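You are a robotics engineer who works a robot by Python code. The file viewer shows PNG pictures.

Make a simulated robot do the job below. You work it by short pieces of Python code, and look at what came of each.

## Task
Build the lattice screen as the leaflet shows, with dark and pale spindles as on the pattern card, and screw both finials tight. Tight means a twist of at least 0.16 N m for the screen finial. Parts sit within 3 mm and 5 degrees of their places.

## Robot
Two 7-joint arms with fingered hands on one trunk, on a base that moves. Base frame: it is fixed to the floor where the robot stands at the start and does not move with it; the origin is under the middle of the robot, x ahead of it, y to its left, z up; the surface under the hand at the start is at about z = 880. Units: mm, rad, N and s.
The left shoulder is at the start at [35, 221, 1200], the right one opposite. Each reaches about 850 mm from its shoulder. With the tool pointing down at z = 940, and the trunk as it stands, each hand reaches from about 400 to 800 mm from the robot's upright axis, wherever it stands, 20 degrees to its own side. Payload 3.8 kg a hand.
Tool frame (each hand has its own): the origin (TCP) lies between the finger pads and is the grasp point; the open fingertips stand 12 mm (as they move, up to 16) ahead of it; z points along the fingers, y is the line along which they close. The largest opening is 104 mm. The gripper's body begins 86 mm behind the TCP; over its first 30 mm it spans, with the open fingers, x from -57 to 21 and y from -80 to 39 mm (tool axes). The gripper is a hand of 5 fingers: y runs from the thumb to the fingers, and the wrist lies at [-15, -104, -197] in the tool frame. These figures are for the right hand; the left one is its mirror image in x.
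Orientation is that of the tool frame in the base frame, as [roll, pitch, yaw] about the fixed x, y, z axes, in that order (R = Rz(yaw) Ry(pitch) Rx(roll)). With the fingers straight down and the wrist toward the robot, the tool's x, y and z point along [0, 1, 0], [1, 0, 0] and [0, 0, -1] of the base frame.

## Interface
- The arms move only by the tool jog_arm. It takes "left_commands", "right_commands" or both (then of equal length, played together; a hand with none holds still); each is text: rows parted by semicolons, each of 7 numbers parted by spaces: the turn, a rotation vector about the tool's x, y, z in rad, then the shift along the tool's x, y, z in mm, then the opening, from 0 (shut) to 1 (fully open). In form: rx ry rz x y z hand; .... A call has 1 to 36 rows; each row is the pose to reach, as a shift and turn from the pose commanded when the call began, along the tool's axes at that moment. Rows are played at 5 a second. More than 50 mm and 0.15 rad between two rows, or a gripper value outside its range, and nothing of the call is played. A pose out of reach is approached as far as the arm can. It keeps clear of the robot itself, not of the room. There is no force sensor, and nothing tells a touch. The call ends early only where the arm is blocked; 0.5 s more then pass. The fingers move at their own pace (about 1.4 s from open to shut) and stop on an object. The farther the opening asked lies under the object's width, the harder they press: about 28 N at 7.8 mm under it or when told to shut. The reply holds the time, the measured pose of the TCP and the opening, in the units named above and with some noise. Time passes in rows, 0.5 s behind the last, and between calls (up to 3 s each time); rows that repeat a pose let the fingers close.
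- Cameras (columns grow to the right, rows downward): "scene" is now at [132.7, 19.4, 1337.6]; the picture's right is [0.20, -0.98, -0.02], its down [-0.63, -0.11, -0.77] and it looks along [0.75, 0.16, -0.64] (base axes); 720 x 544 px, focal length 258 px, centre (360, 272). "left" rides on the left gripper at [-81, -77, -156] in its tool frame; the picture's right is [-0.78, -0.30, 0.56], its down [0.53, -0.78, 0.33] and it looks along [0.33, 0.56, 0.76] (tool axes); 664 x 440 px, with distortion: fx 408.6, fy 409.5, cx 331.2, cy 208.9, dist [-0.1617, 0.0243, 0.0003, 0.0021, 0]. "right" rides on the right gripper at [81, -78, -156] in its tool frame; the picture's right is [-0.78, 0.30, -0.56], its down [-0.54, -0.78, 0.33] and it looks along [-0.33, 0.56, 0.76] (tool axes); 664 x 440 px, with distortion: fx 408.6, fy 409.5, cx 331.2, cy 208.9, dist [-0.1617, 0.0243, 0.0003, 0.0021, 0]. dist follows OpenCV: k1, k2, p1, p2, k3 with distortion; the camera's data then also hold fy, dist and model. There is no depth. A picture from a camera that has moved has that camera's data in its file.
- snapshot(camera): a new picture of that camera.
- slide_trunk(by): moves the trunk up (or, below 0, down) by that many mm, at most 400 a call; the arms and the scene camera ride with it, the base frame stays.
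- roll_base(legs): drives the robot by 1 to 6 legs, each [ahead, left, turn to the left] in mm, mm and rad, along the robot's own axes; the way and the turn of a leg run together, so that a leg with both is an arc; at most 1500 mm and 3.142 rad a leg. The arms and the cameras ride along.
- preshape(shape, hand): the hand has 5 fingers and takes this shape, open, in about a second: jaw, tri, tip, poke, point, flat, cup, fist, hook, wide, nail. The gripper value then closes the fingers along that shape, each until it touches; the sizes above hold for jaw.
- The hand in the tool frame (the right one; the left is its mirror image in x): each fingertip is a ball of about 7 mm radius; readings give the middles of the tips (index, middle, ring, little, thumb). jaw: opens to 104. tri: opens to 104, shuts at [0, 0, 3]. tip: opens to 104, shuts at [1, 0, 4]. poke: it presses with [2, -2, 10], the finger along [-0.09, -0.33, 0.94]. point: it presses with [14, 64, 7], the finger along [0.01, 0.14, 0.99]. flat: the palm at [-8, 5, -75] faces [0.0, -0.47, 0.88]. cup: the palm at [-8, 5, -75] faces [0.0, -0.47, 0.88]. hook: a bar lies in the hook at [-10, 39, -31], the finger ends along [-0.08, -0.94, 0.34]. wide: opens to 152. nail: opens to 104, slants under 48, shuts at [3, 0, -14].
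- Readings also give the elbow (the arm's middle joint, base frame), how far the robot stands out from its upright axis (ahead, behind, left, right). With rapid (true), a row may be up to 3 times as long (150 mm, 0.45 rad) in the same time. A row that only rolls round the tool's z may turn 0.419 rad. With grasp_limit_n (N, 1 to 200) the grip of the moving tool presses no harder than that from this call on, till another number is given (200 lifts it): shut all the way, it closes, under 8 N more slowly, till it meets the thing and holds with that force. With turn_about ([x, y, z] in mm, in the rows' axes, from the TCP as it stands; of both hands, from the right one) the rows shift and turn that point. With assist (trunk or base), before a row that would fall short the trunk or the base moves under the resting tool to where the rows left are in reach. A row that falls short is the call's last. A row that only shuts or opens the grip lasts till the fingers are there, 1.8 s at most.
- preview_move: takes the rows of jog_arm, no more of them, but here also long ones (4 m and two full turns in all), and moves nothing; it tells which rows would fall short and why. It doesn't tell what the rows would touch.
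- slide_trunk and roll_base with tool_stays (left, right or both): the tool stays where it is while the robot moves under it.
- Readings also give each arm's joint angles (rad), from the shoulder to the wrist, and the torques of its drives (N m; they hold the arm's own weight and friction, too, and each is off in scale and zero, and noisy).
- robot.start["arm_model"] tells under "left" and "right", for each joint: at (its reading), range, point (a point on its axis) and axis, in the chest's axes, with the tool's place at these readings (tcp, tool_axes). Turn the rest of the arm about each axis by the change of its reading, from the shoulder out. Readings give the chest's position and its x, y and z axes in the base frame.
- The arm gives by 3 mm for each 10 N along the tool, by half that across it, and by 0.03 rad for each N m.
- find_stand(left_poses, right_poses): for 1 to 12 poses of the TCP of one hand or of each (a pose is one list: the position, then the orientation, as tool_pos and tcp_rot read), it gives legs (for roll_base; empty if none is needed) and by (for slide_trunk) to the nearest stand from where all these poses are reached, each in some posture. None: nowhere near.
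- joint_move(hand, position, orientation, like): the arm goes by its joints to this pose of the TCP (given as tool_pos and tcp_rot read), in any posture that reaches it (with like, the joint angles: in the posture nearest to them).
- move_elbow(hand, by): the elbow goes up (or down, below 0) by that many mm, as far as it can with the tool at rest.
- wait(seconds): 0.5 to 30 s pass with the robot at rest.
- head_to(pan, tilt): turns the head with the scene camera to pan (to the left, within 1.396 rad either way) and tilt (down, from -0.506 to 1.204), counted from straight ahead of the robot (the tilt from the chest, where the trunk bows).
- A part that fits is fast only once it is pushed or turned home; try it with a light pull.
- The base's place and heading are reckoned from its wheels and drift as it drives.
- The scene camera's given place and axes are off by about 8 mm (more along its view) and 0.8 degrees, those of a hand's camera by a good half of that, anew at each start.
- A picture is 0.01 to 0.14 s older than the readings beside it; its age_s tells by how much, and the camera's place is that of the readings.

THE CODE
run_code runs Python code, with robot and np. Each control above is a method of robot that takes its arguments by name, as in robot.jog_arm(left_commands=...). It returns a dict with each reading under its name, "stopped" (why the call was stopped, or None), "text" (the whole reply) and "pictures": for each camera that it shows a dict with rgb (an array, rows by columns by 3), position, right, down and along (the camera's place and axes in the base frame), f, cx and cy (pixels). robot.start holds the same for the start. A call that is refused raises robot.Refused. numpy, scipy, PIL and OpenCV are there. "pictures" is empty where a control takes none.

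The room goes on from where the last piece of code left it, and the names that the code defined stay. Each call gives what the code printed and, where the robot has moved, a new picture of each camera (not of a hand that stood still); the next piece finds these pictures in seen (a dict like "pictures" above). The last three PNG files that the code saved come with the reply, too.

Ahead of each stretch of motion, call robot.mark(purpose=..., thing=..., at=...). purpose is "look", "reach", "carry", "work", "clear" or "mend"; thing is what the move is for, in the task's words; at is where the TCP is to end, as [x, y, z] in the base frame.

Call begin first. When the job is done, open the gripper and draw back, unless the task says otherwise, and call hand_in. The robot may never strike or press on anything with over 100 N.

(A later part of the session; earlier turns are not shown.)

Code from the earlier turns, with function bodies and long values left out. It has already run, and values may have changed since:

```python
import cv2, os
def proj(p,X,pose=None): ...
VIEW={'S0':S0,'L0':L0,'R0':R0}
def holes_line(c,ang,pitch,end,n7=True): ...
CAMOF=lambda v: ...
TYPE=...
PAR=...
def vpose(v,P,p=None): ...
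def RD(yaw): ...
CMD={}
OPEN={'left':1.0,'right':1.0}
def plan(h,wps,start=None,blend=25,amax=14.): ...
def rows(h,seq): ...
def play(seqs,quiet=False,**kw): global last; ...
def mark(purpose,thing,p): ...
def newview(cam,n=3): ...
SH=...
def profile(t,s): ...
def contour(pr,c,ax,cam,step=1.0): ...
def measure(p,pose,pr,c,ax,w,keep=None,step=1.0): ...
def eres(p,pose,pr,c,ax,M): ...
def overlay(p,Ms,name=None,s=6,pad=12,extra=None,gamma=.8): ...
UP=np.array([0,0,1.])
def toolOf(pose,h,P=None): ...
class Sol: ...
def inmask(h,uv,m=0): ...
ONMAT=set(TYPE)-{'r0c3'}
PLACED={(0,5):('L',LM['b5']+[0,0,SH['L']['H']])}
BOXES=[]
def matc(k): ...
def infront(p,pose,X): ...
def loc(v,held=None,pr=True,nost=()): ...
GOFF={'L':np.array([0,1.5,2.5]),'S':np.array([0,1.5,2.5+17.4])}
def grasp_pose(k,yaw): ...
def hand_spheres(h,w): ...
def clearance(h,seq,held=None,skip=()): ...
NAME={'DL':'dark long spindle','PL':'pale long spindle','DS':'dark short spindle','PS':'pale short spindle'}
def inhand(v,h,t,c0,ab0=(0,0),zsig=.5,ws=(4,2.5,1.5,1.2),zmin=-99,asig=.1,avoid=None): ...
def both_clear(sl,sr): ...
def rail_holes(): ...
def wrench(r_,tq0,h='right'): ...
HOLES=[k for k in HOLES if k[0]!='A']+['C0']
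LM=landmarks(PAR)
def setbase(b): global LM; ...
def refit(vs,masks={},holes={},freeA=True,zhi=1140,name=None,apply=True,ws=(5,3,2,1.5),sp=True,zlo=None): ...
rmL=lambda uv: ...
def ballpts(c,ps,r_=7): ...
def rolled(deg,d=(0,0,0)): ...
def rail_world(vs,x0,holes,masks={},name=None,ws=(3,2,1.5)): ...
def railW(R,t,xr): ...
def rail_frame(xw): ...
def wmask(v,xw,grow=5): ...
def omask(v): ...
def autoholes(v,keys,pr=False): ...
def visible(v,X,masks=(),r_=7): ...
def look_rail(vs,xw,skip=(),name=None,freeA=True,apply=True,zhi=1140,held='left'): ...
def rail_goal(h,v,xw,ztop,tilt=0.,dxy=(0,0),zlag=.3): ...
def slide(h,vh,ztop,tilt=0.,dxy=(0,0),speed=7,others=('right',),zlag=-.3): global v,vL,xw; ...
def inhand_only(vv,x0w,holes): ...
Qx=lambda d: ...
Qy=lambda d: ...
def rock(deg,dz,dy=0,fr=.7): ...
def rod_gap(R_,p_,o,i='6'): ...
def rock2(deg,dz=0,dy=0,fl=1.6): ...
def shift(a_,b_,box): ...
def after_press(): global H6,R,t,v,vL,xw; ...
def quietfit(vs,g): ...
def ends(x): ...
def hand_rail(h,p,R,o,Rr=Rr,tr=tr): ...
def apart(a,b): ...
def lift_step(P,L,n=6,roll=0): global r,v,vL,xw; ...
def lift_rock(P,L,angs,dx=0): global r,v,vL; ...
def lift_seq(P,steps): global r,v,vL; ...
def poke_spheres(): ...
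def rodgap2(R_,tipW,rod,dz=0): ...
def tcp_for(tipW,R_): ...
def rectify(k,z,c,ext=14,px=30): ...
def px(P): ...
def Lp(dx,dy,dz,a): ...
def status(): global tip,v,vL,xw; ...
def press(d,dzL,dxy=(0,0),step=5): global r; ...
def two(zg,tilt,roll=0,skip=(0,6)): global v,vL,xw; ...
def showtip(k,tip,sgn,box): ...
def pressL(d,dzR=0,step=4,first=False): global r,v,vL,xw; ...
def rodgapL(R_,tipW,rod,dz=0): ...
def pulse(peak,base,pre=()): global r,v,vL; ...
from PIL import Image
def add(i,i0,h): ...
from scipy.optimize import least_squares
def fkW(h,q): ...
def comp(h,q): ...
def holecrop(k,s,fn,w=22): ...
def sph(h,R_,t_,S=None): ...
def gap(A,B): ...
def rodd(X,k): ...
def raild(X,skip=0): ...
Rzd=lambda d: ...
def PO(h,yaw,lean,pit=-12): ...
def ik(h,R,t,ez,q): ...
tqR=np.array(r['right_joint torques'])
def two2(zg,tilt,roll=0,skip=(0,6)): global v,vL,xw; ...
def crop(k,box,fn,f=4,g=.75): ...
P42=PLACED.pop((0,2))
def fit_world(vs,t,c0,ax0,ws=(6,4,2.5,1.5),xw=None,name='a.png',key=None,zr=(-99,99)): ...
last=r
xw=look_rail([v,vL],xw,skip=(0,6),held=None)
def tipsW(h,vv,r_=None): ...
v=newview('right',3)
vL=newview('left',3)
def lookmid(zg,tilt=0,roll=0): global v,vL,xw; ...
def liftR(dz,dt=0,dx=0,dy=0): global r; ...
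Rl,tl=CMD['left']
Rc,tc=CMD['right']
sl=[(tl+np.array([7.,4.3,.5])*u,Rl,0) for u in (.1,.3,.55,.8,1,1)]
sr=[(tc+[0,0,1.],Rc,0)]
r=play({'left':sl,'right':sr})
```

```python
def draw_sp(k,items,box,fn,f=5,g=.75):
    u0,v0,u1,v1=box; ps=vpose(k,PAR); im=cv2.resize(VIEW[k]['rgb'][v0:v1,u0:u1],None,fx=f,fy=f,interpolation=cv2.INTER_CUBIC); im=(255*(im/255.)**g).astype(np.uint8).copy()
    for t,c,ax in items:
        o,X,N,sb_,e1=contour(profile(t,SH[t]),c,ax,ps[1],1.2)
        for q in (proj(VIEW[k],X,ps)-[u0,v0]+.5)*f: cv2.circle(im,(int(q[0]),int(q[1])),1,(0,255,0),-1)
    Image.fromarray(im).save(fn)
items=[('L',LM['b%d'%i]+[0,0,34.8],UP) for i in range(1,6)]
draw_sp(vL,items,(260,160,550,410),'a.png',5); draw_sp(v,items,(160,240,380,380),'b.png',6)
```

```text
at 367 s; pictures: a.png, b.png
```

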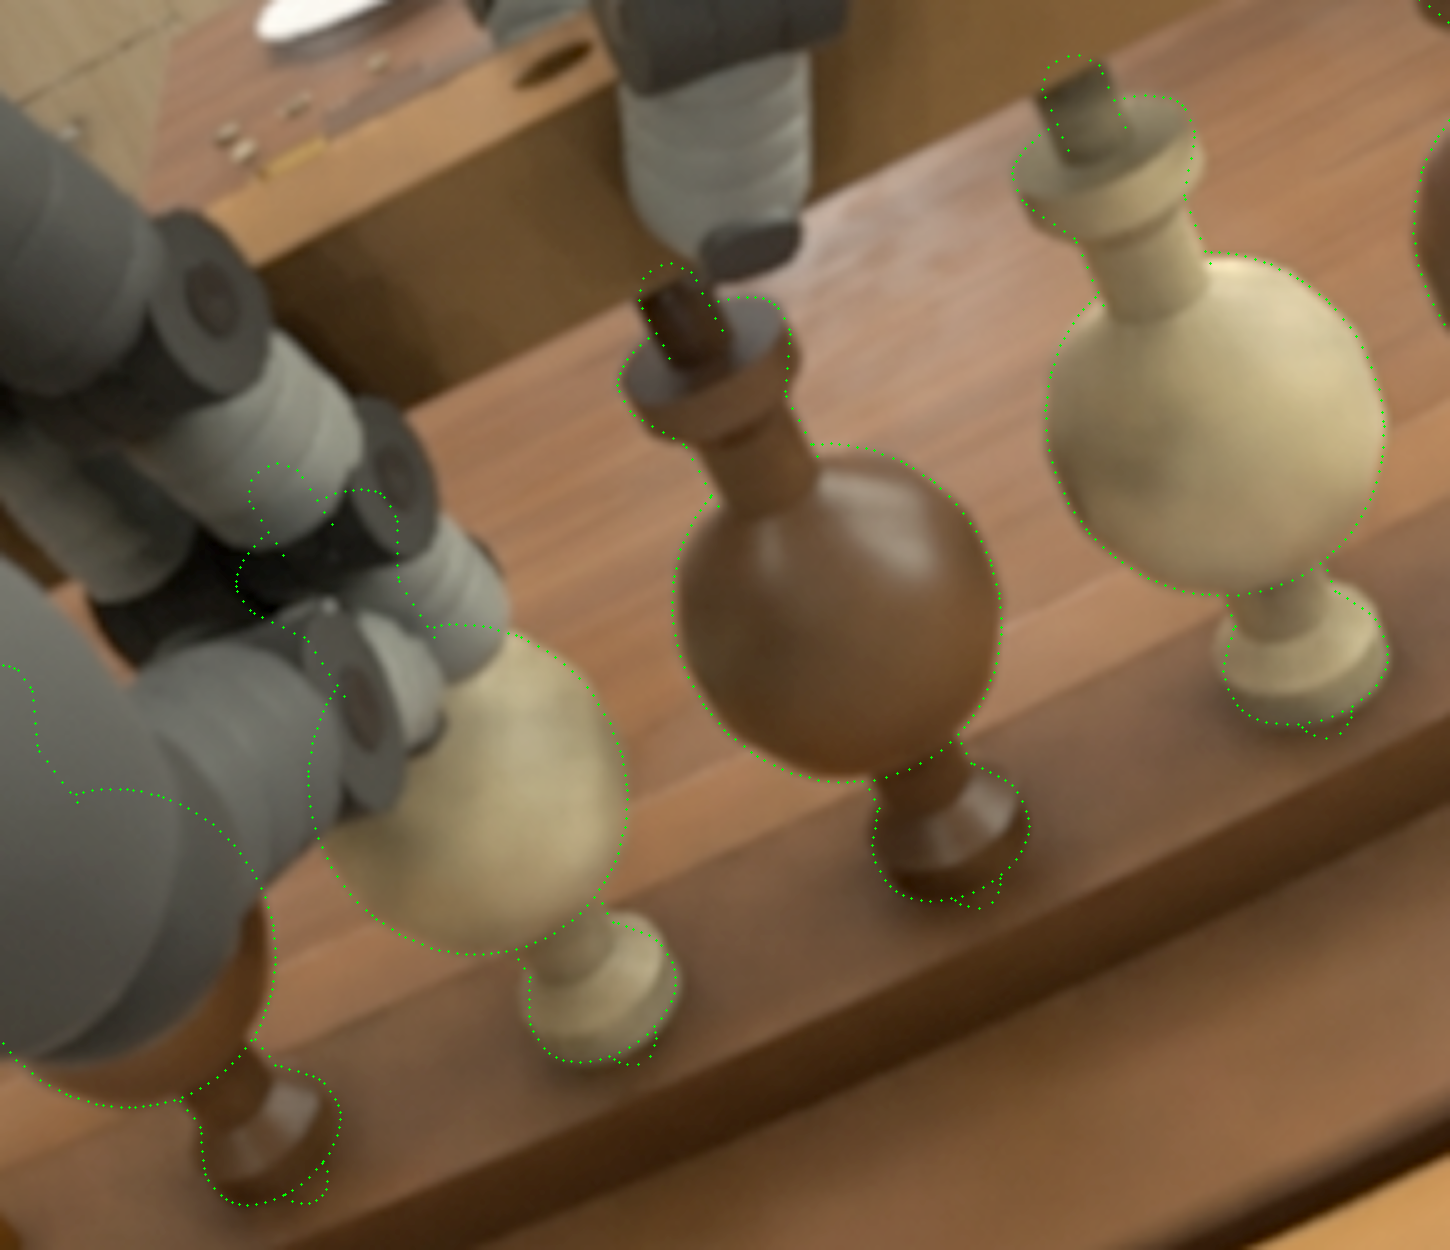

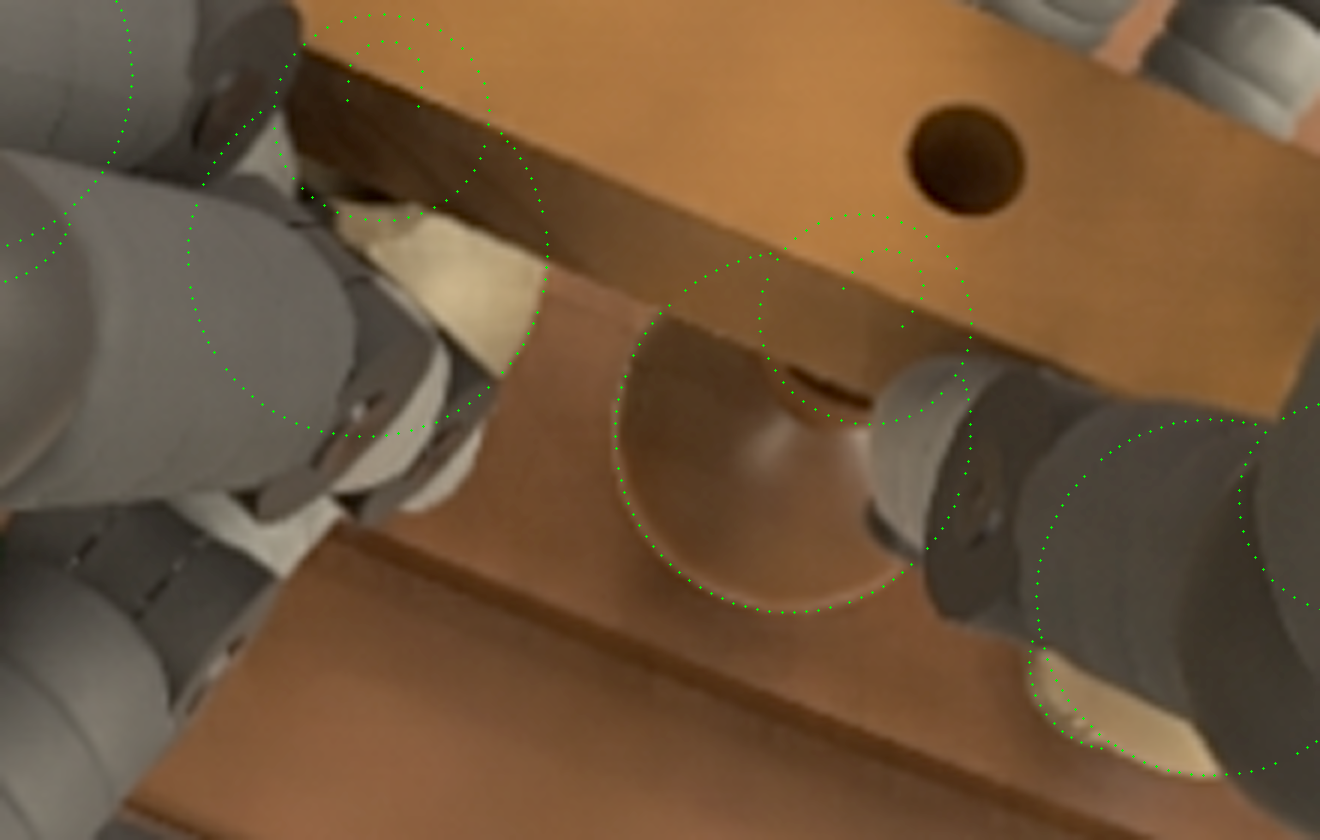

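```python
Rl,tl=CMD['left']; Rc,tc=CMD['right']
sl=plan('left',[(tl+[-30,25,12],Rl,0,10)])
sr=[(tc+[-.3,0,0],Qx(-.3)@Rc,0)]+[(tc+[-.6,.2,-dz],Qx(-.6)@Rc,0) for dz in (.5,2,3.5,5,6)]
mark('carry','first rail',tc+[0,0,-12])
r=play({'left':sl,'right':sr})
lookmid(1015.5,.4,.5)
draw_sp(vL,[('L',LM['b%d'%i]+[0,0,34.8],UP) for i in range(1,6)],(250,90,664,400),'a.png',3)
```

```text
left at [ 590.94   59.69 1000.9 ] err [-1.96 -0.82 -1.54] rot [ 0.31 -0.04  0.04] w 0.0 q [ 0.85  0.72 -1.01  1.99 -0.05 -0.96  1.29]
right at [ 647.77  -14.93 1009.  ] err [ 0.07 -0.33  0.5 ] rot [ 0.17  0.04 -0.17] w 16.0 q [ 1.75  0.44 -1.74  1.32 -1.86  0.84 -1.98]
base [647.12  -4.81] -90.27 change [ 0.84 -0.18] -0.1 sd [0.58 0.61] 0.09 | A [578.2   79.85] -90.18
   R105 [-0.01  0.01 -0.01] [-0.16  0.52 -0.37] [('0', 35, 0.11), ('6', 14, 0.08)]
   L92 [-0.09  0.02  0.07] [-0.02 -0.1   0.54] [('0', 21, 1.4), ('6', 59, 0.07)]
   holes {'R105': (['A4'], [1, 2]), 'L92': (['A4', 'A5', 'A6'], [5])}
['R105', 'L92'] rail top [ 646.41   -5.43 1019.42] rot [-1.46  0.4  -0.43] sd [0.06 0.08 0.09] [0.07 0.17 0.05] 
   mouths: left [   0.09   -1.18 -185.22] right [  -1.8    -1.08 -178.68] hole px [ 1.   0.5 -0.1 -0.1 -0.6  0.3]
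   right tool [ 648.39  -14.82 1009.36] -cmd [ 0.69 -0.22  0.86] rot-cmd [ 0.19 -0.01 -0.24] rail in hand [12.14 -2.07 -6.45] [  0.37 -20.51   0.22]
   left tool [ 591.26   59.57 1000.88] -cmd [-1.64 -0.94 -1.55] rot-cmd [ 0.38 -0.07  0.12]
top z L 1016.1 R 1022.7 tilt -1.46 roll 0.40 yaw -0.43 centre [646.41  -5.43]
[[594.7, 50.6, 1000.9], [592.1, 68.5, 997.8], [591.4, 57.9, 999.4]] [[662.2, -5.6, 1008.8], [663.7, -22.8, 1003.1], [630.1, -13.7, 1007.7]]
at 369 s; pictures: scene, right, left, a.png
```

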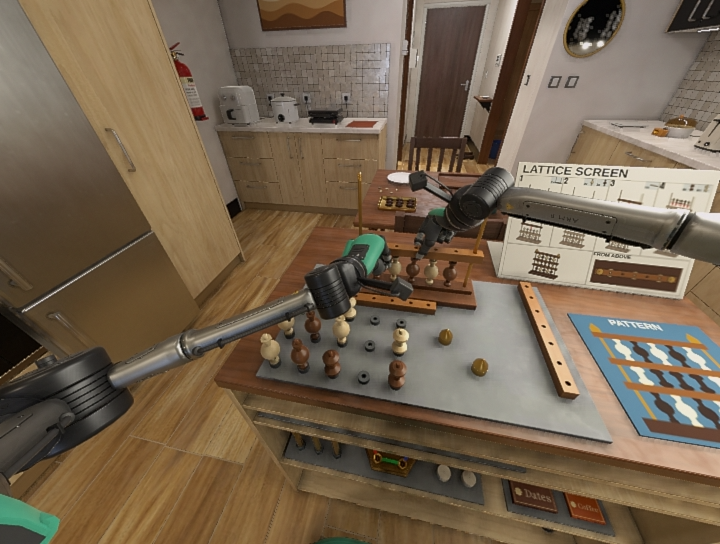

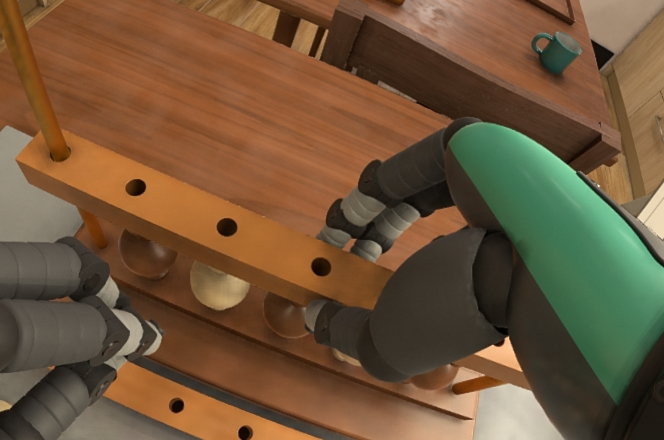

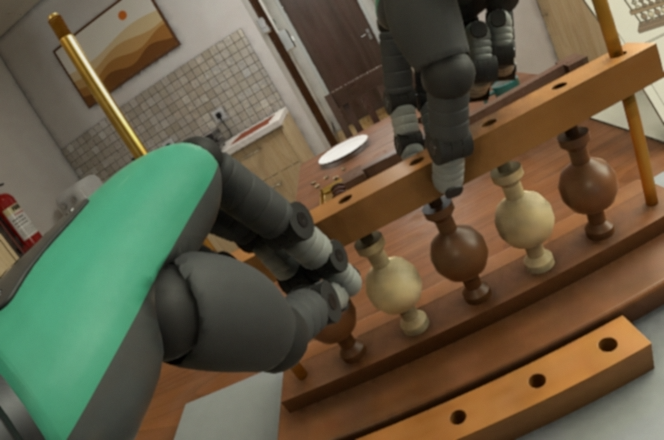

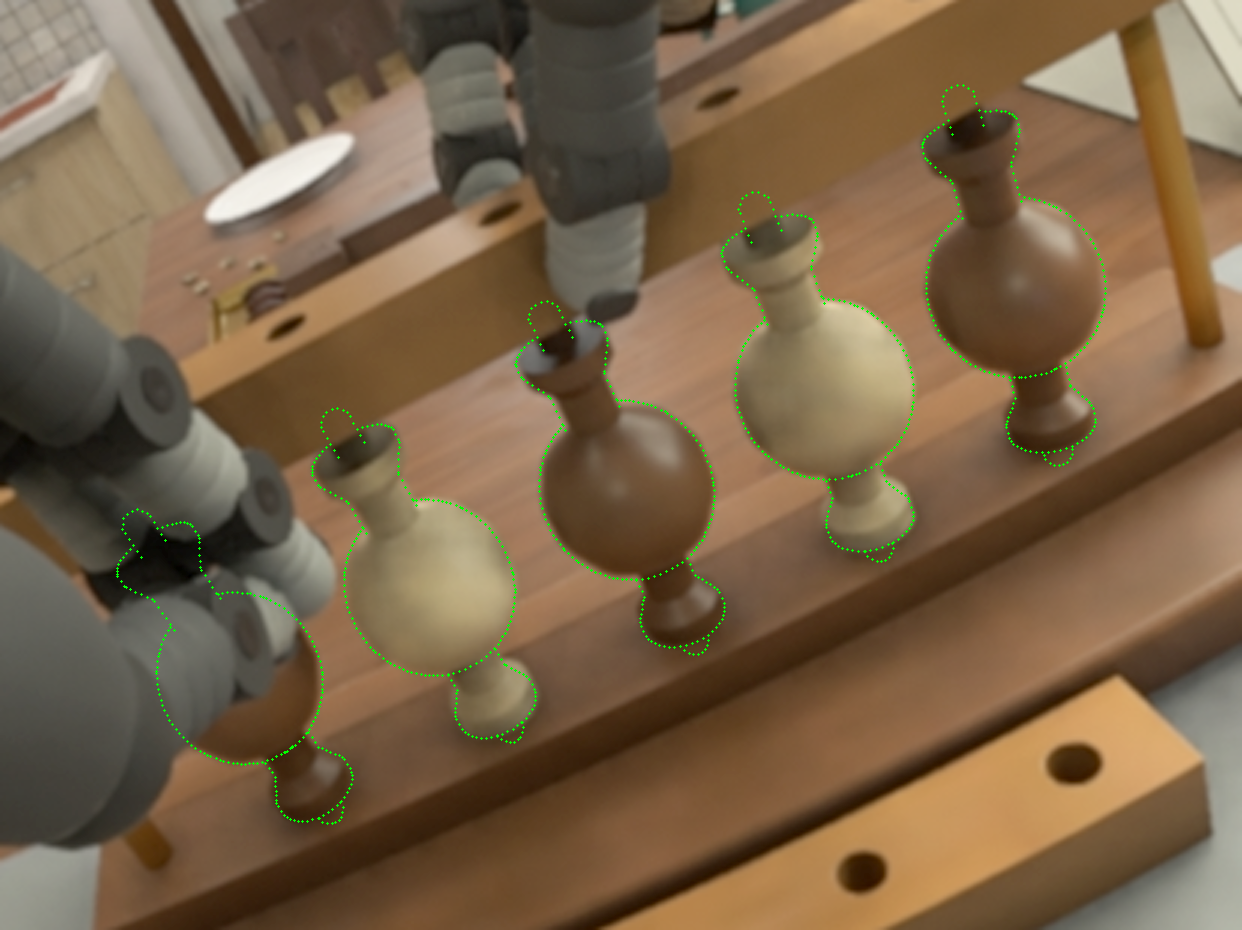

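```python
Rc,tc=CMD['right']
r=play({'right':[(tc+[0,0,-dz],Rc,0) for dz in (1,2.5,4.5,6.5,8,9)]}); wrench(r,tqR,'right')
v=newview('right',3); vL=newview('left',3)
refit([v,vL],masks={k:(lambda a_,b_:lambda uv:a_(uv)|b_(uv))(wmask(k,np.r_[LM['b3'][:2],1009.2,0,0,0]),omask(k)) for k in (v,vL)},holes={v:['A4'],vL:['A4','A5','A6']},apply=True)
def draw_rail(im,k,xw_,box,f):
    Rr,tr=rail_frame(xw_); u0,v0=box[:2]; ps=vpose(k,PAR)
    for y,z in ((-12,0),(-12,20),(12,0)):
        for q in (proj(VIEW[k],np.array([[s,y,z] for s in np.arange(-145,146,2.5)])@Rr.T+tr,ps)-[u0,v0]+.5)*f: cv2.circle(im,(int(q[0]),int(q[1])),1,(0,120,255),-1)
    a=np.radians(np.arange(0,360,20))
    for h_ in rail_holes():
        for q in (proj(VIEW[k],(h_+np.c_[4.4*np.cos(a),4.4*np.sin(a),0*a])@Rr.T+tr,ps)-[u0,v0]+.5)*f: cv2.circle(im,(int(q[0]),int(q[1])),1,(0,120,255),-1)
def draw_all(k,items,rails,box,fn,f=3):
    draw_sp(k,items,box,fn,f); im=np.array(Image.open(fn))
    for x_ in rails: draw_rail(im,k,x_,box,f)
    Image.fromarray(im).save(fn)
xs=np.r_[LM['b3'][:2],1009.2,0,0,0]
draw_all(vL,[('L',LM['b%d'%i]+[0,0,34.8],UP) for i in range(1,6)],[xs],(250,30,664,400),'a.png',3)
draw_all(v,[],[xs],(0,100,540,420),'b.png',2.5)
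```

```text
right at [647.45 -15.77 999.4 ] err [-0.25 -1.17 -0.1 ] rot [ 0.23  0.09 -0.32] w 15.5 q [ 1.73  0.43 -1.75  1.31 -1.87  0.83 -1.98]
hand exerts F [ 3.27  2.79 -5.95] M [-0.33  0.25 -0.17] sd [1.62 1.15 0.91 0.2  0.25 0.15]
base [647.16  -5.02] -90.31 change [ 0.04 -0.21] -0.04 sd [0.57 0.61] 0.09 | A [578.33  79.71] -90.23
   R106 [-0.01 -0.01 -0.04] [ 0.1   0.56 -0.16] [('0', 34, 0.12), ('6', 13, 0.09)]
   L93 [0.   0.   0.09] [-0.41 -0.21  0.42] [('0', 21, 1.24), ('6', 59, 0.07)]
at 370 s; pictures: scene, right, a.png, b.png
```

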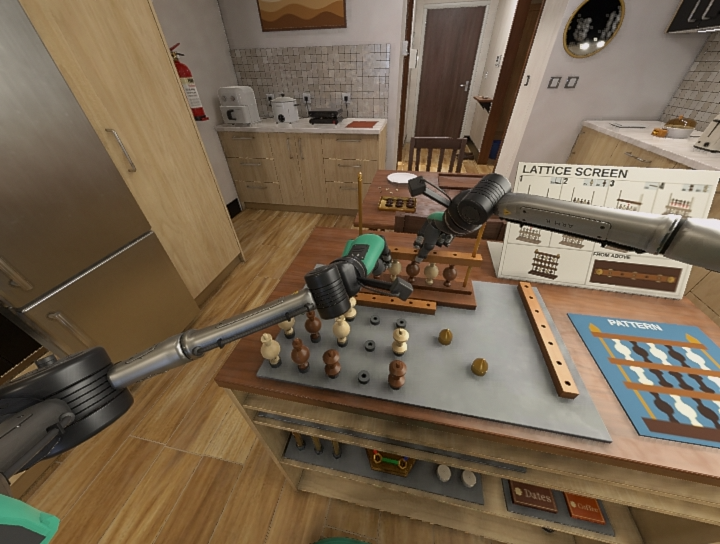

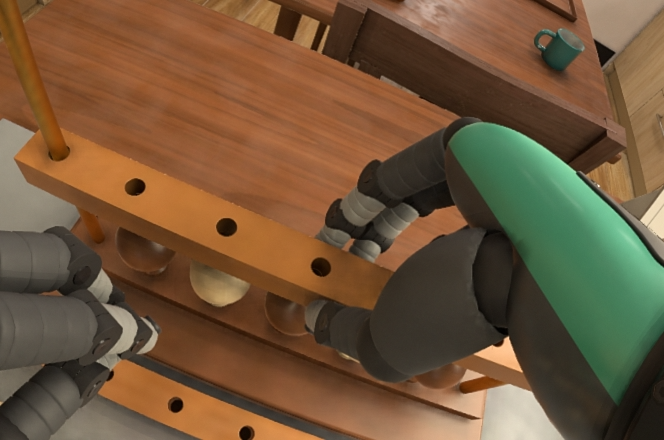

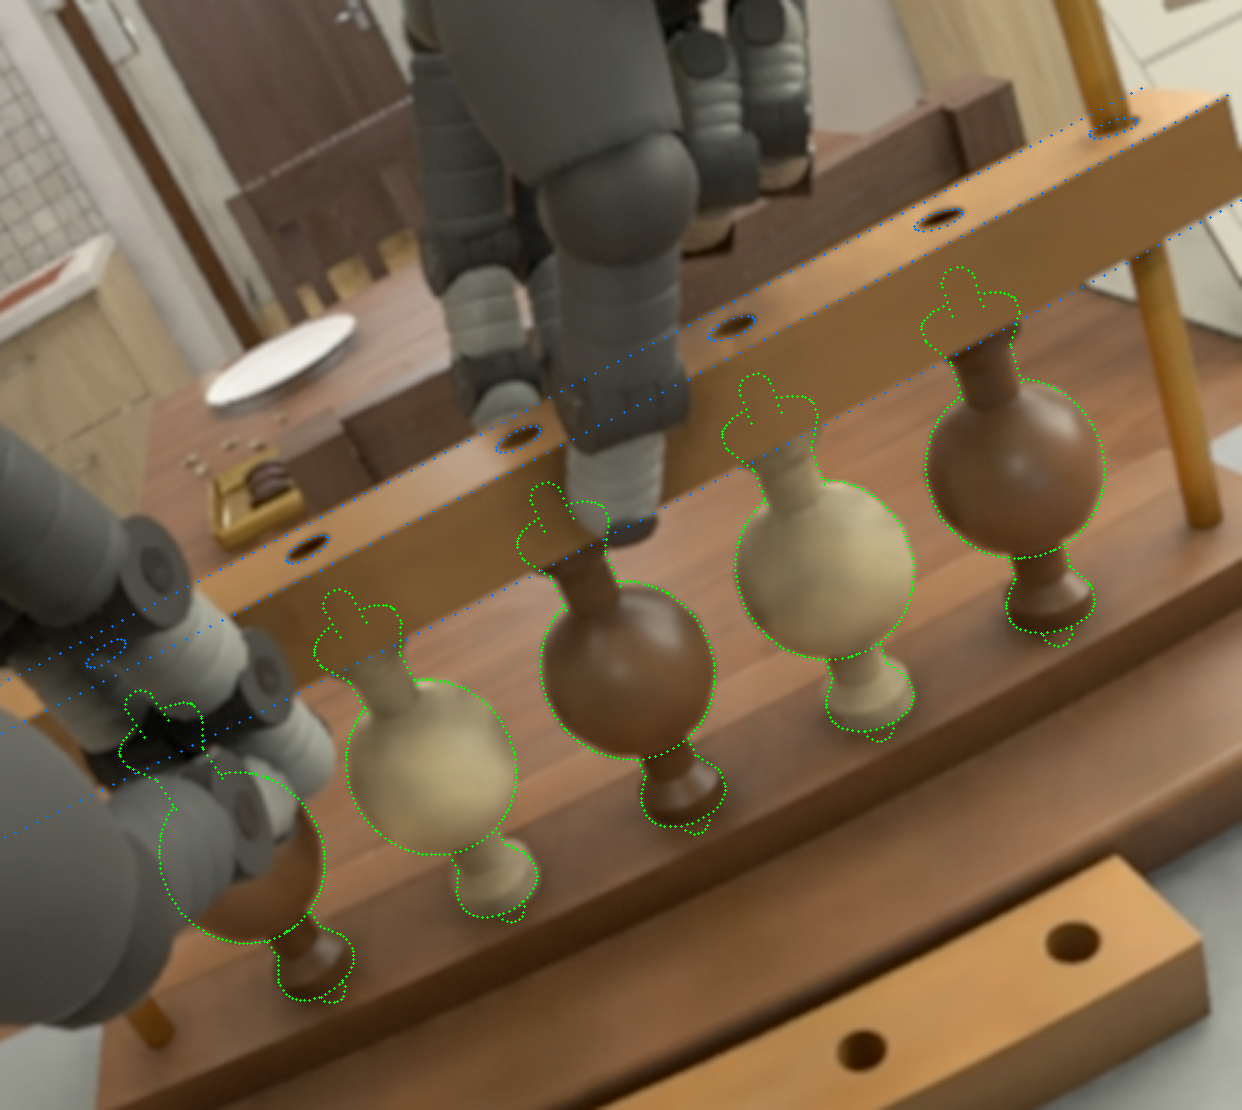

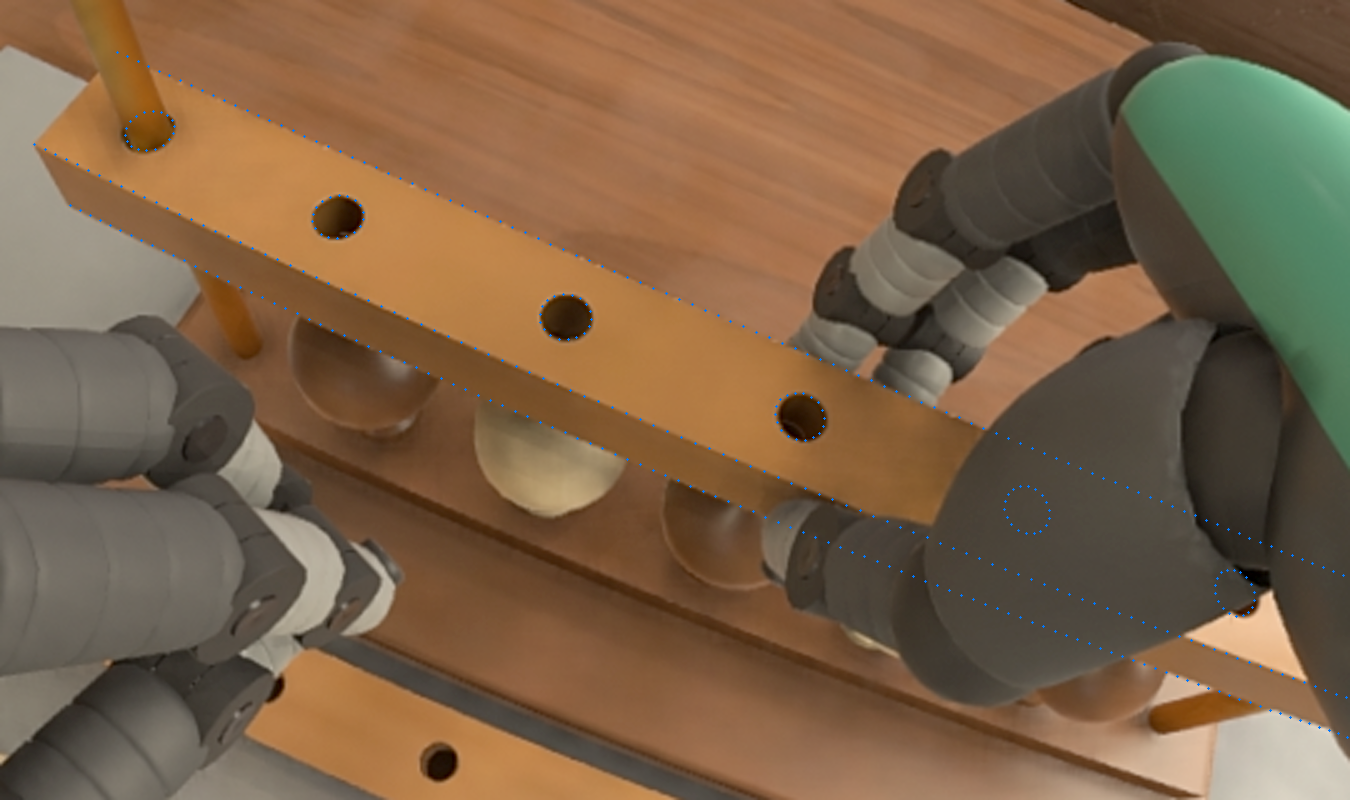

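```python
ZB=[1009.2]; PAR['Bo']=np.zeros(3)
def landmarks(P):
    pts={}
    for n in 'ACb':
        cx,cy,a=P[n]
        for i,X in enumerate(holes_line([cx,cy,P['z'][1 if n=='b' else 0]],a,*P['pe'])): pts[n+str(i)]=X
    cx,cy,a=P['b']+P['Bo']
    for i,X in enumerate(holes_line([cx,cy,ZB[0]],a,*P['pe'])): pts['B'+str(i)]=X
    for i in '06': pts['t'+i]=np.r_[pts['b'+i][:2],P['z'][2]]
    for k,t in TYPE.items(): pts[k]=np.r_[P[k],P['z'][3 if t[1]=='L' else 4]]
    for k in P:
        if k.startswith('X'): pts[k]=P[k]
    return pts
PLACED[(0,2)]=P42; setbase(PAR['b'])
HOLES+=['B%d'%i for i in range(1,6)]
def railbox(z): c=LM['b3']; return (np.r_[c[:2]-[13,146],z-20],np.r_[c[:2]+[13,146],z-.3])
BOXES.append(railbox(1009.2))
def box_clear(h,seq,held=None):
    d=1e9
    for p,R,o in seq:
        S=hand_spheres(h,o*104); X=np.c_[S[:,:3]@R.T+p,S[:,3]]
        if held is not None: X=np.r_[X,[np.r_[R@(held['tip']+3*held['ax'])+p,3]],[np.r_[R@(held['c']-(17.4 if held['t']=='S' else 0)*held['ax'])+p,15]]]
        for lo,hi in BOXES: d=min(d,(np.linalg.norm(np.maximum(np.maximum(lo-X[:,:3],X[:,:3]-hi),0),axis=1)-X[:,3]).min())
    print('rails clear',round(float(d),1)); return d
def reach_ok(seqs):
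    n=max(len(s) for s in seqs.values()); pv=robot.preview_move(**{h+'_commands':rows(h,s+[s[-1]]*(n-len(s))) for h,s in seqs.items()})['text']
    if 'every row is in reach' not in pv: print(pv[:600]); return False
    return True
RPARK=np.array([505,-215,1075.])
Rc,tc=CMD['right']; rel=[(tc+[0,0,.8],Rc,30/104),(tc+[0,0,.8],Rc,44/104)]
sr=rel+plan('right',[(tc+[0,4,42],Rc,46,20),(np.array([555,-30,1072.]),Qx(8)@RD(0),46,38),(RPARK,RD(10),46,40)],start=(Rc,tc+[0,0,.8],44/104))
k='r0c2'; g,Rg=grasp_pose(k,-15); lagL=np.array([-1.4,-.5,-1.3]); print(g)
Rl,tl=CMD['left']
sl=plan('left',[(np.array([560,95,1030.]),Qx(-4)@Qy(-15)@RD(-12),25,24),(np.r_[(g-lagL)[:2],1012],Rg,47,24),(g-lagL,Rg,47,18)])
print(len(sl),len(sr)); clearance('left',sl); clearance('right',sr); both_clear(sl,sr); box_clear('left',sl); box_clear('right',sr[2:]); print(reach_ok({'left':sl,'right':sr}))
```

```text
[522.24 127.91 947.6 ]
15 14
clear [('r0c2', 8.3), ('r1c2', 16.0), ((0, 1), 29.8), ((0, 2), 33.1)]
clear [((0, 3), 7.0), ((0, 4), 18.7), ('b6', 27.1), ((0, 2), 34.1)]
hands apart [ 56.  60.  65.  68.  73.  68.  41.  28.  40.  67. 102. 137. 163. 177. 181.]
rails clear 17.3
rails clear 8.2
True
at 370 s; pictures: scene
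```

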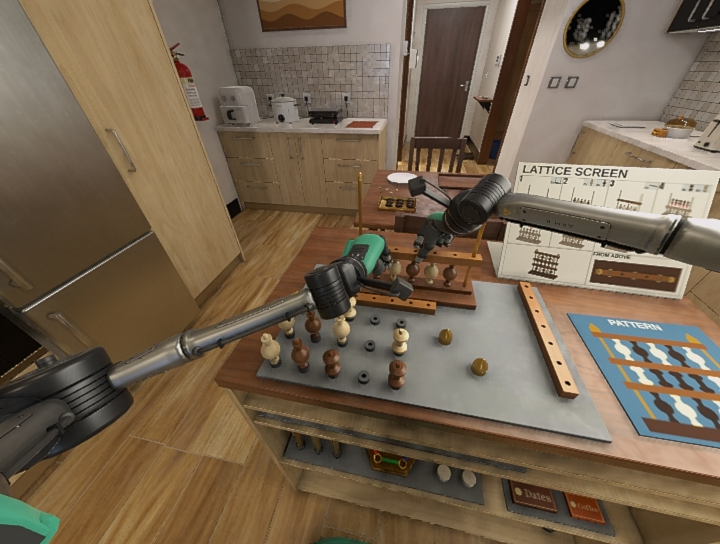

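```python
mark('clear','first rail',RPARK); play({'right':rel},quiet=True)
sr=sr[2:]; sl=sl
both_clear(sl,sr)
mark('reach',NAME[TYPE[k]],g); r=play({'left':sl,'right':sr})
v=newview('left'); R,t=loc(v); print('centre in tool',(matc(k)-t)@R, r['left_fingertips'])
draw_sp(v,[('S',matc(k),UP)],(260,210,440,400),'a.png',6)
```

```text
hands apart [ 52.  56.  62.  71.  55.  35.  36.  58.  91. 125. 149. 163. 170. 177. 181.]
left at [521.59 127.66 948.5 ] err [-2.05 -0.75 -0.4 ] rot [ 0.25 -0.16 -0.2 ] w 46.5 q [ 1.03  0.85 -1.03  1.95  0.79 -1.26  0.73]
right at [ 505.86 -214.96 1073.9 ] err [ 0.86  0.04 -1.1 ] rot [ 0.25 -0.11 -0.11] w 43.7 q [ 2.04  1.15 -1.81  2.03 -1.82  1.11 -2.35]
L94 ['A3', 'A4', 'A5', 'A6', 'B1'] ['r1c2'] worst px 0.66 
   tool [521.68 127.91 948.  ] -cmd [-1.96 -0.5  -0.91] rot-cmd [ 0.12 -0.22 -0.24] dv [0.02 0.12 0.  ] [-0.36  1.44  0.57]
centre in tool [ 0.09  1.98 20.3 ] [[-9.3, 29.9, 3.7], [9.4, 30.6, 4.4], [25.9, -6.3, -55.1], [36.4, -7.5, -62.0], [-0.3, -31.9, 2.6]]
at 376 s; pictures: scene, right, left, a.png
```

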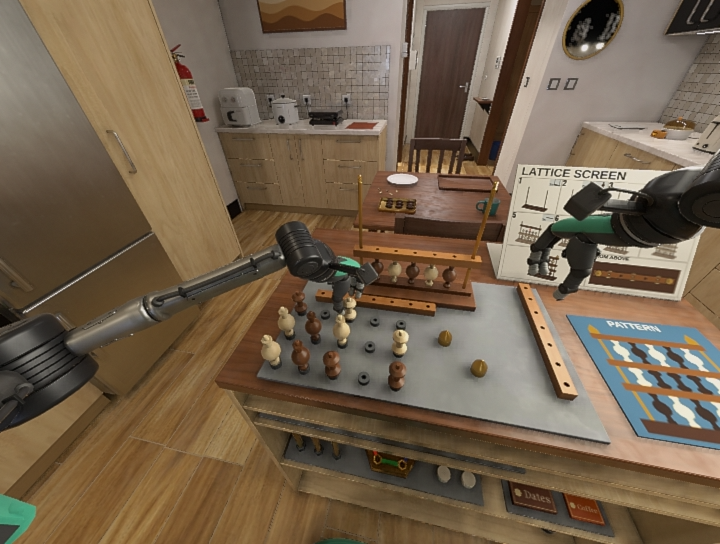

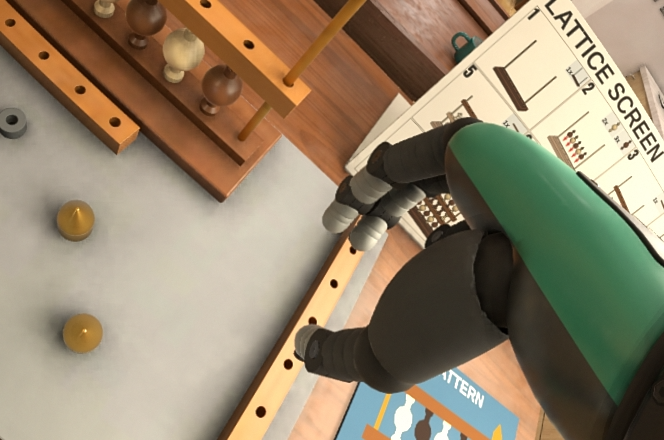

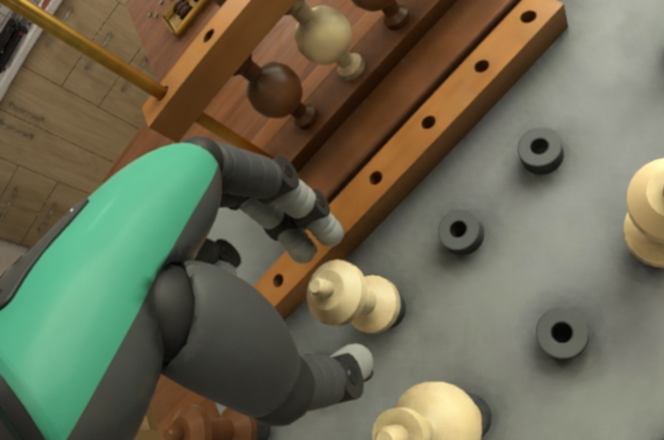

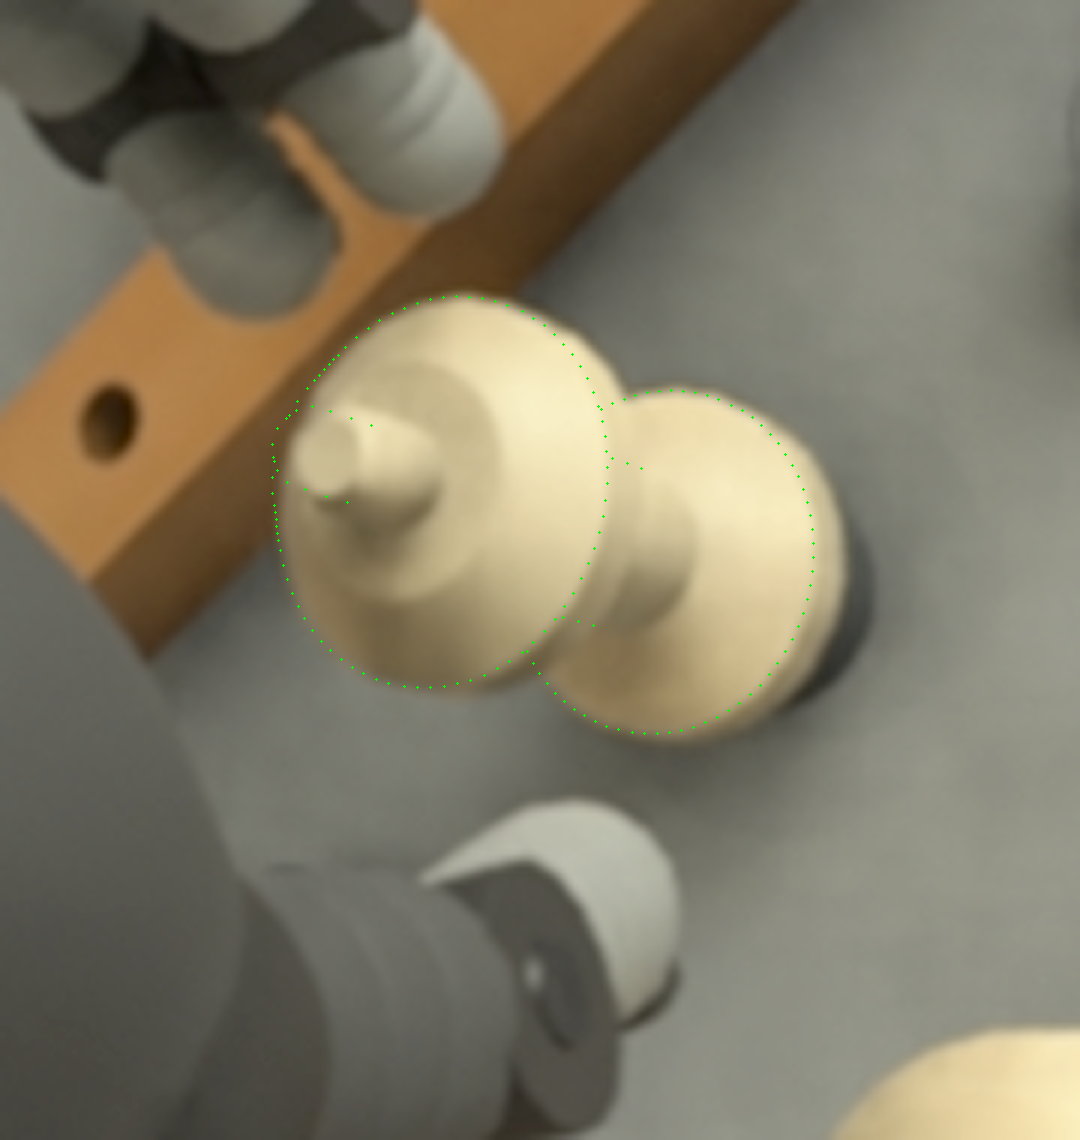

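```python
cands=[]
for vv in VIEW:
    if vv[0]=='S' or 'v'+vv not in PAR: continue
    ps=vpose(vv,PAR); h=CAMOF(vv)
    for kk in ('r0c2','r1c4','r2c4','r2c2','r0c0'):
        c=matc(kk); d=np.linalg.norm(c-ps[1])
        if d<260 and infront(VIEW[vv],ps,c)[0]:
            uv=proj(VIEW[vv],c,ps)[0]
            if 45<uv[0]<620 and 45<uv[1]<395 and not inmask(h,proj(VIEW[vv],c+np.array([[0,0,30],[0,0,0],[0,0,-25.]]),ps),4).any(): cands.append((vv,kk,round(d),round(float(np.degrees(np.arcsin((ps[1][2]-c[2])/d))))))
print(cands)
```

```text
[('L2', 'r1c4', 255, 85), ('L3', 'r1c4', 168, 82), ('L4', 'r1c4', 166, 83), ('L13', 'r1c4', 188, 61), ('L13', 'r2c4', 166, 83), ('L14', 'r1c4', 188, 61), ('L14', 'r2c4', 165, 82), ('L18', 'r0c2', 189, 60), ('L19', 'r0c2', 187, 61), ('R5', 'r2c2', 195, 57), ('R6', 'r2c2', 195, 56)]
at 376 s; pictures: none, as the robot has not moved
```

```python
use=[(v,'r0c2'),('L18','r0c2'),('R5','r2c2'),('L13','r1c4')]
S0=dict(SH['S']); names=['a','zb','hb','rn','zn','rc','H']
y=np.r_[15,16.6,1.8,6.5,9.5,8.2,25.,np.zeros(2*len(use))]; y0=y.copy()
def shp(y): return {**S0,**dict(zip(names,y[:7]))}
def cen(y,j,kk): return np.r_[PAR[kk]+y[7+2*j:9+2*j],PAR['z'][3]+y[6]]
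for w in (2.5,1.8,1.3,1.2):
    Ms=[]
    for j,(vv,kk) in enumerate(use):
        ps=vpose(vv,PAR); M=measure(VIEW[vv],ps,profile('S',shp(y)),cen(y,j,kk),UP,w,lambda X,uv,z:(z>-y[6]-.1),.7); Ms.append((vv,kk,ps,M))
    def f(y):
        r_=[(y[:7]-y0[:7])/[1,1.5,1,1,1.5,.7,1.5],y[7:]/.7]
        for j,(vv,kk,ps,M) in enumerate(Ms):
            e=eres(VIEW[vv],ps,profile('S',shp(y)),cen(y,j,kk),UP,M); r_.append(np.sign(e)*np.sqrt(np.log1p((e/.35)**2))*(.7 if j==0 else .4))
        return np.concatenate(r_)
    s=least_squares(f,y); y=s.x; print(y.round(2))
print(np.sqrt(np.diag(np.linalg.inv(s.jac.T@s.jac)))[:7])
ims=[overlay(VIEW[vv],[M],None,6,pad=8) for vv,_,_,M in Ms[:3]]; hh=max(i.shape[0] for i in ims)
Image.fromarray(np.hstack([np.pad(i,((0,hh-i.shape[0]),(0,0),(0,0))) for i in ims])).save('a.png')
```

```text
[14.72 17.21  2.51  6.37  9.5   8.2  25.87 -1.38 -0.77 -0.92  0.01 -0.62 -0.18 -0.58 -0.61]
[14.72 17.25  2.52  6.65  9.5   8.2  25.93 -1.49 -0.84 -0.98  0.01 -0.67 -0.19 -0.64 -0.6 ]
[14.73 17.25  2.52  6.65  9.5   8.2  25.89 -1.47 -0.83 -0.95  0.01 -0.64 -0.19 -0.61 -0.6 ]
[14.73 17.26  2.52  6.65  9.5   8.2  25.86 -1.46 -0.82 -0.93  0.01 -0.62 -0.18 -0.6  -0.6 ]
[0.03 0.06 0.1  0.74 1.5  0.7  0.16]
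at 376 s; pictures: a.png
```

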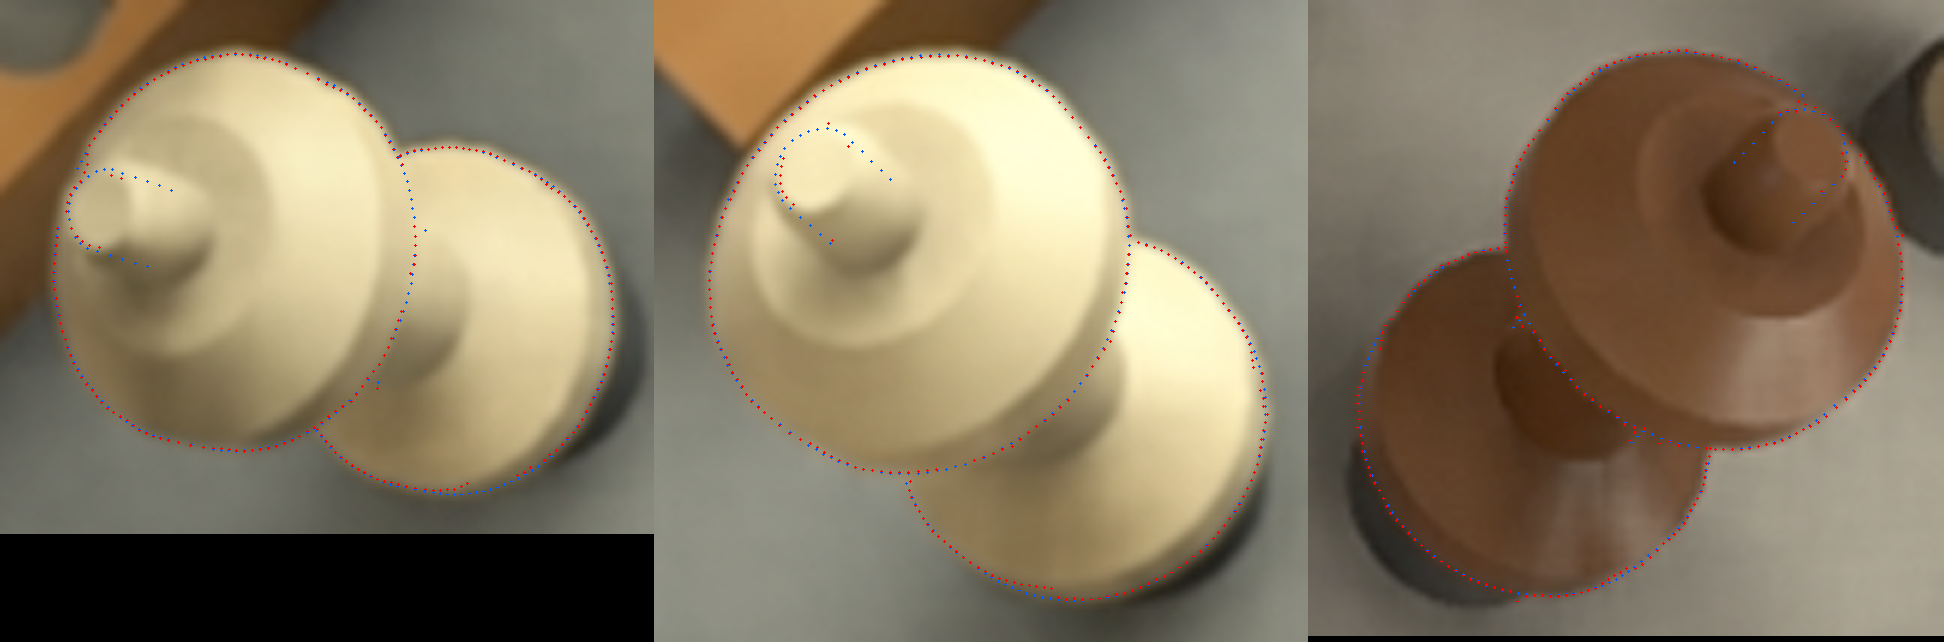

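```python
SH['S'].update(a=14.75,zb=17.2,hb=2.5,rn=6.6,zn=10.5,rc=8.1,H=25.4); GOFF['S']=np.array([0,1.2,20.4])
def close_on(h,k,v,force=16):
    t_=TYPE[k][1]; R,t=toolOf(vpose(v,PAR),h); Rc,tc=CMD[h]
    st=inhand(v,h,t_,(matc(k)-t)@R,zsig=.1,zmin=-SH[t_]['H']-.1,asig=.005,ws=(3,2,1.5)); d=R@(st['c']-GOFF[t_]); print('shift',d); assert np.linalg.norm(d)<6
    pn=tc+d; o=OPEN[h]*104
    play({h:[(pn,Rc,(o-4)/104),(pn,Rc,(o-8)/104),(pn,Rc,0)]},grasp_limit_n=force)
    v=newview(h); R,t=loc(v,nost=(k,)); zc=(matc(k)-t)@R; print('standing centre in tool',zc,np.array(last[h+'_fingertips'])[[0,1,4]].tolist())
    ih=inhand(v,h,t_,zc,zsig=.2,zmin=-SH[t_]['H']-.1); ONMAT.discard(k); ih['k']=k
    return ih,v
R,t=loc(v); ih,v=close_on('left',k,v); overlay(VIEW[v],[ih['M']],'a.png',5,pad=25)
```

```text
L94 ['A3', 'A4', 'A5', 'A6', 'B1'] ['r1c2'] worst px 0.26 
   tool [521.66 128.03 948.14] -cmd [-1.98 -0.38 -0.76] rot-cmd [ 0.12 -0.18 -0.27] dv [0.01 0.17 0.03] [-0.63  1.45  0.47]
L94 in hand c [-0.81  1.05 21.36] tilt [0.34 0.09] tip [-1.01  0.99 55.96] med 0.12 n 224 sd [0.15 0.15]
shift [-0.36 -0.74 -0.96]
left at [520.67 125.55 948.5 ] err [-2.61 -2.12  0.56] rot [ 0.25 -0.16 -0.2 ] w 22.1 q [ 1.03  0.85 -1.03  1.95  0.79 -1.26  0.73]
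L95 ['A3', 'A4', 'A5', 'A6', 'B1'] ['r1c2'] worst px 0.71 
   tool [521.77 126.8  947.68] -cmd [-1.51 -0.87 -0.26] rot-cmd [ 0.15 -0.36 -0.21] dv [ 0.07  0.08 -0.01] [ 0.19 -0.1   0.28]
standing centre in tool [ 1.11  1.55 20.91] [[-7.5, 17.2, 4.1], [9.2, 19.5, 4.6], [-0.2, -18.2, 2.7]]
L95 in hand c [ 0.04  0.36 20.91] tilt [1.01 0.82] tip [-0.57 -0.14 55.5 ] med 0.11 n 151 sd [0.2  0.26]
at 377 s; pictures: scene, left, a.png
```

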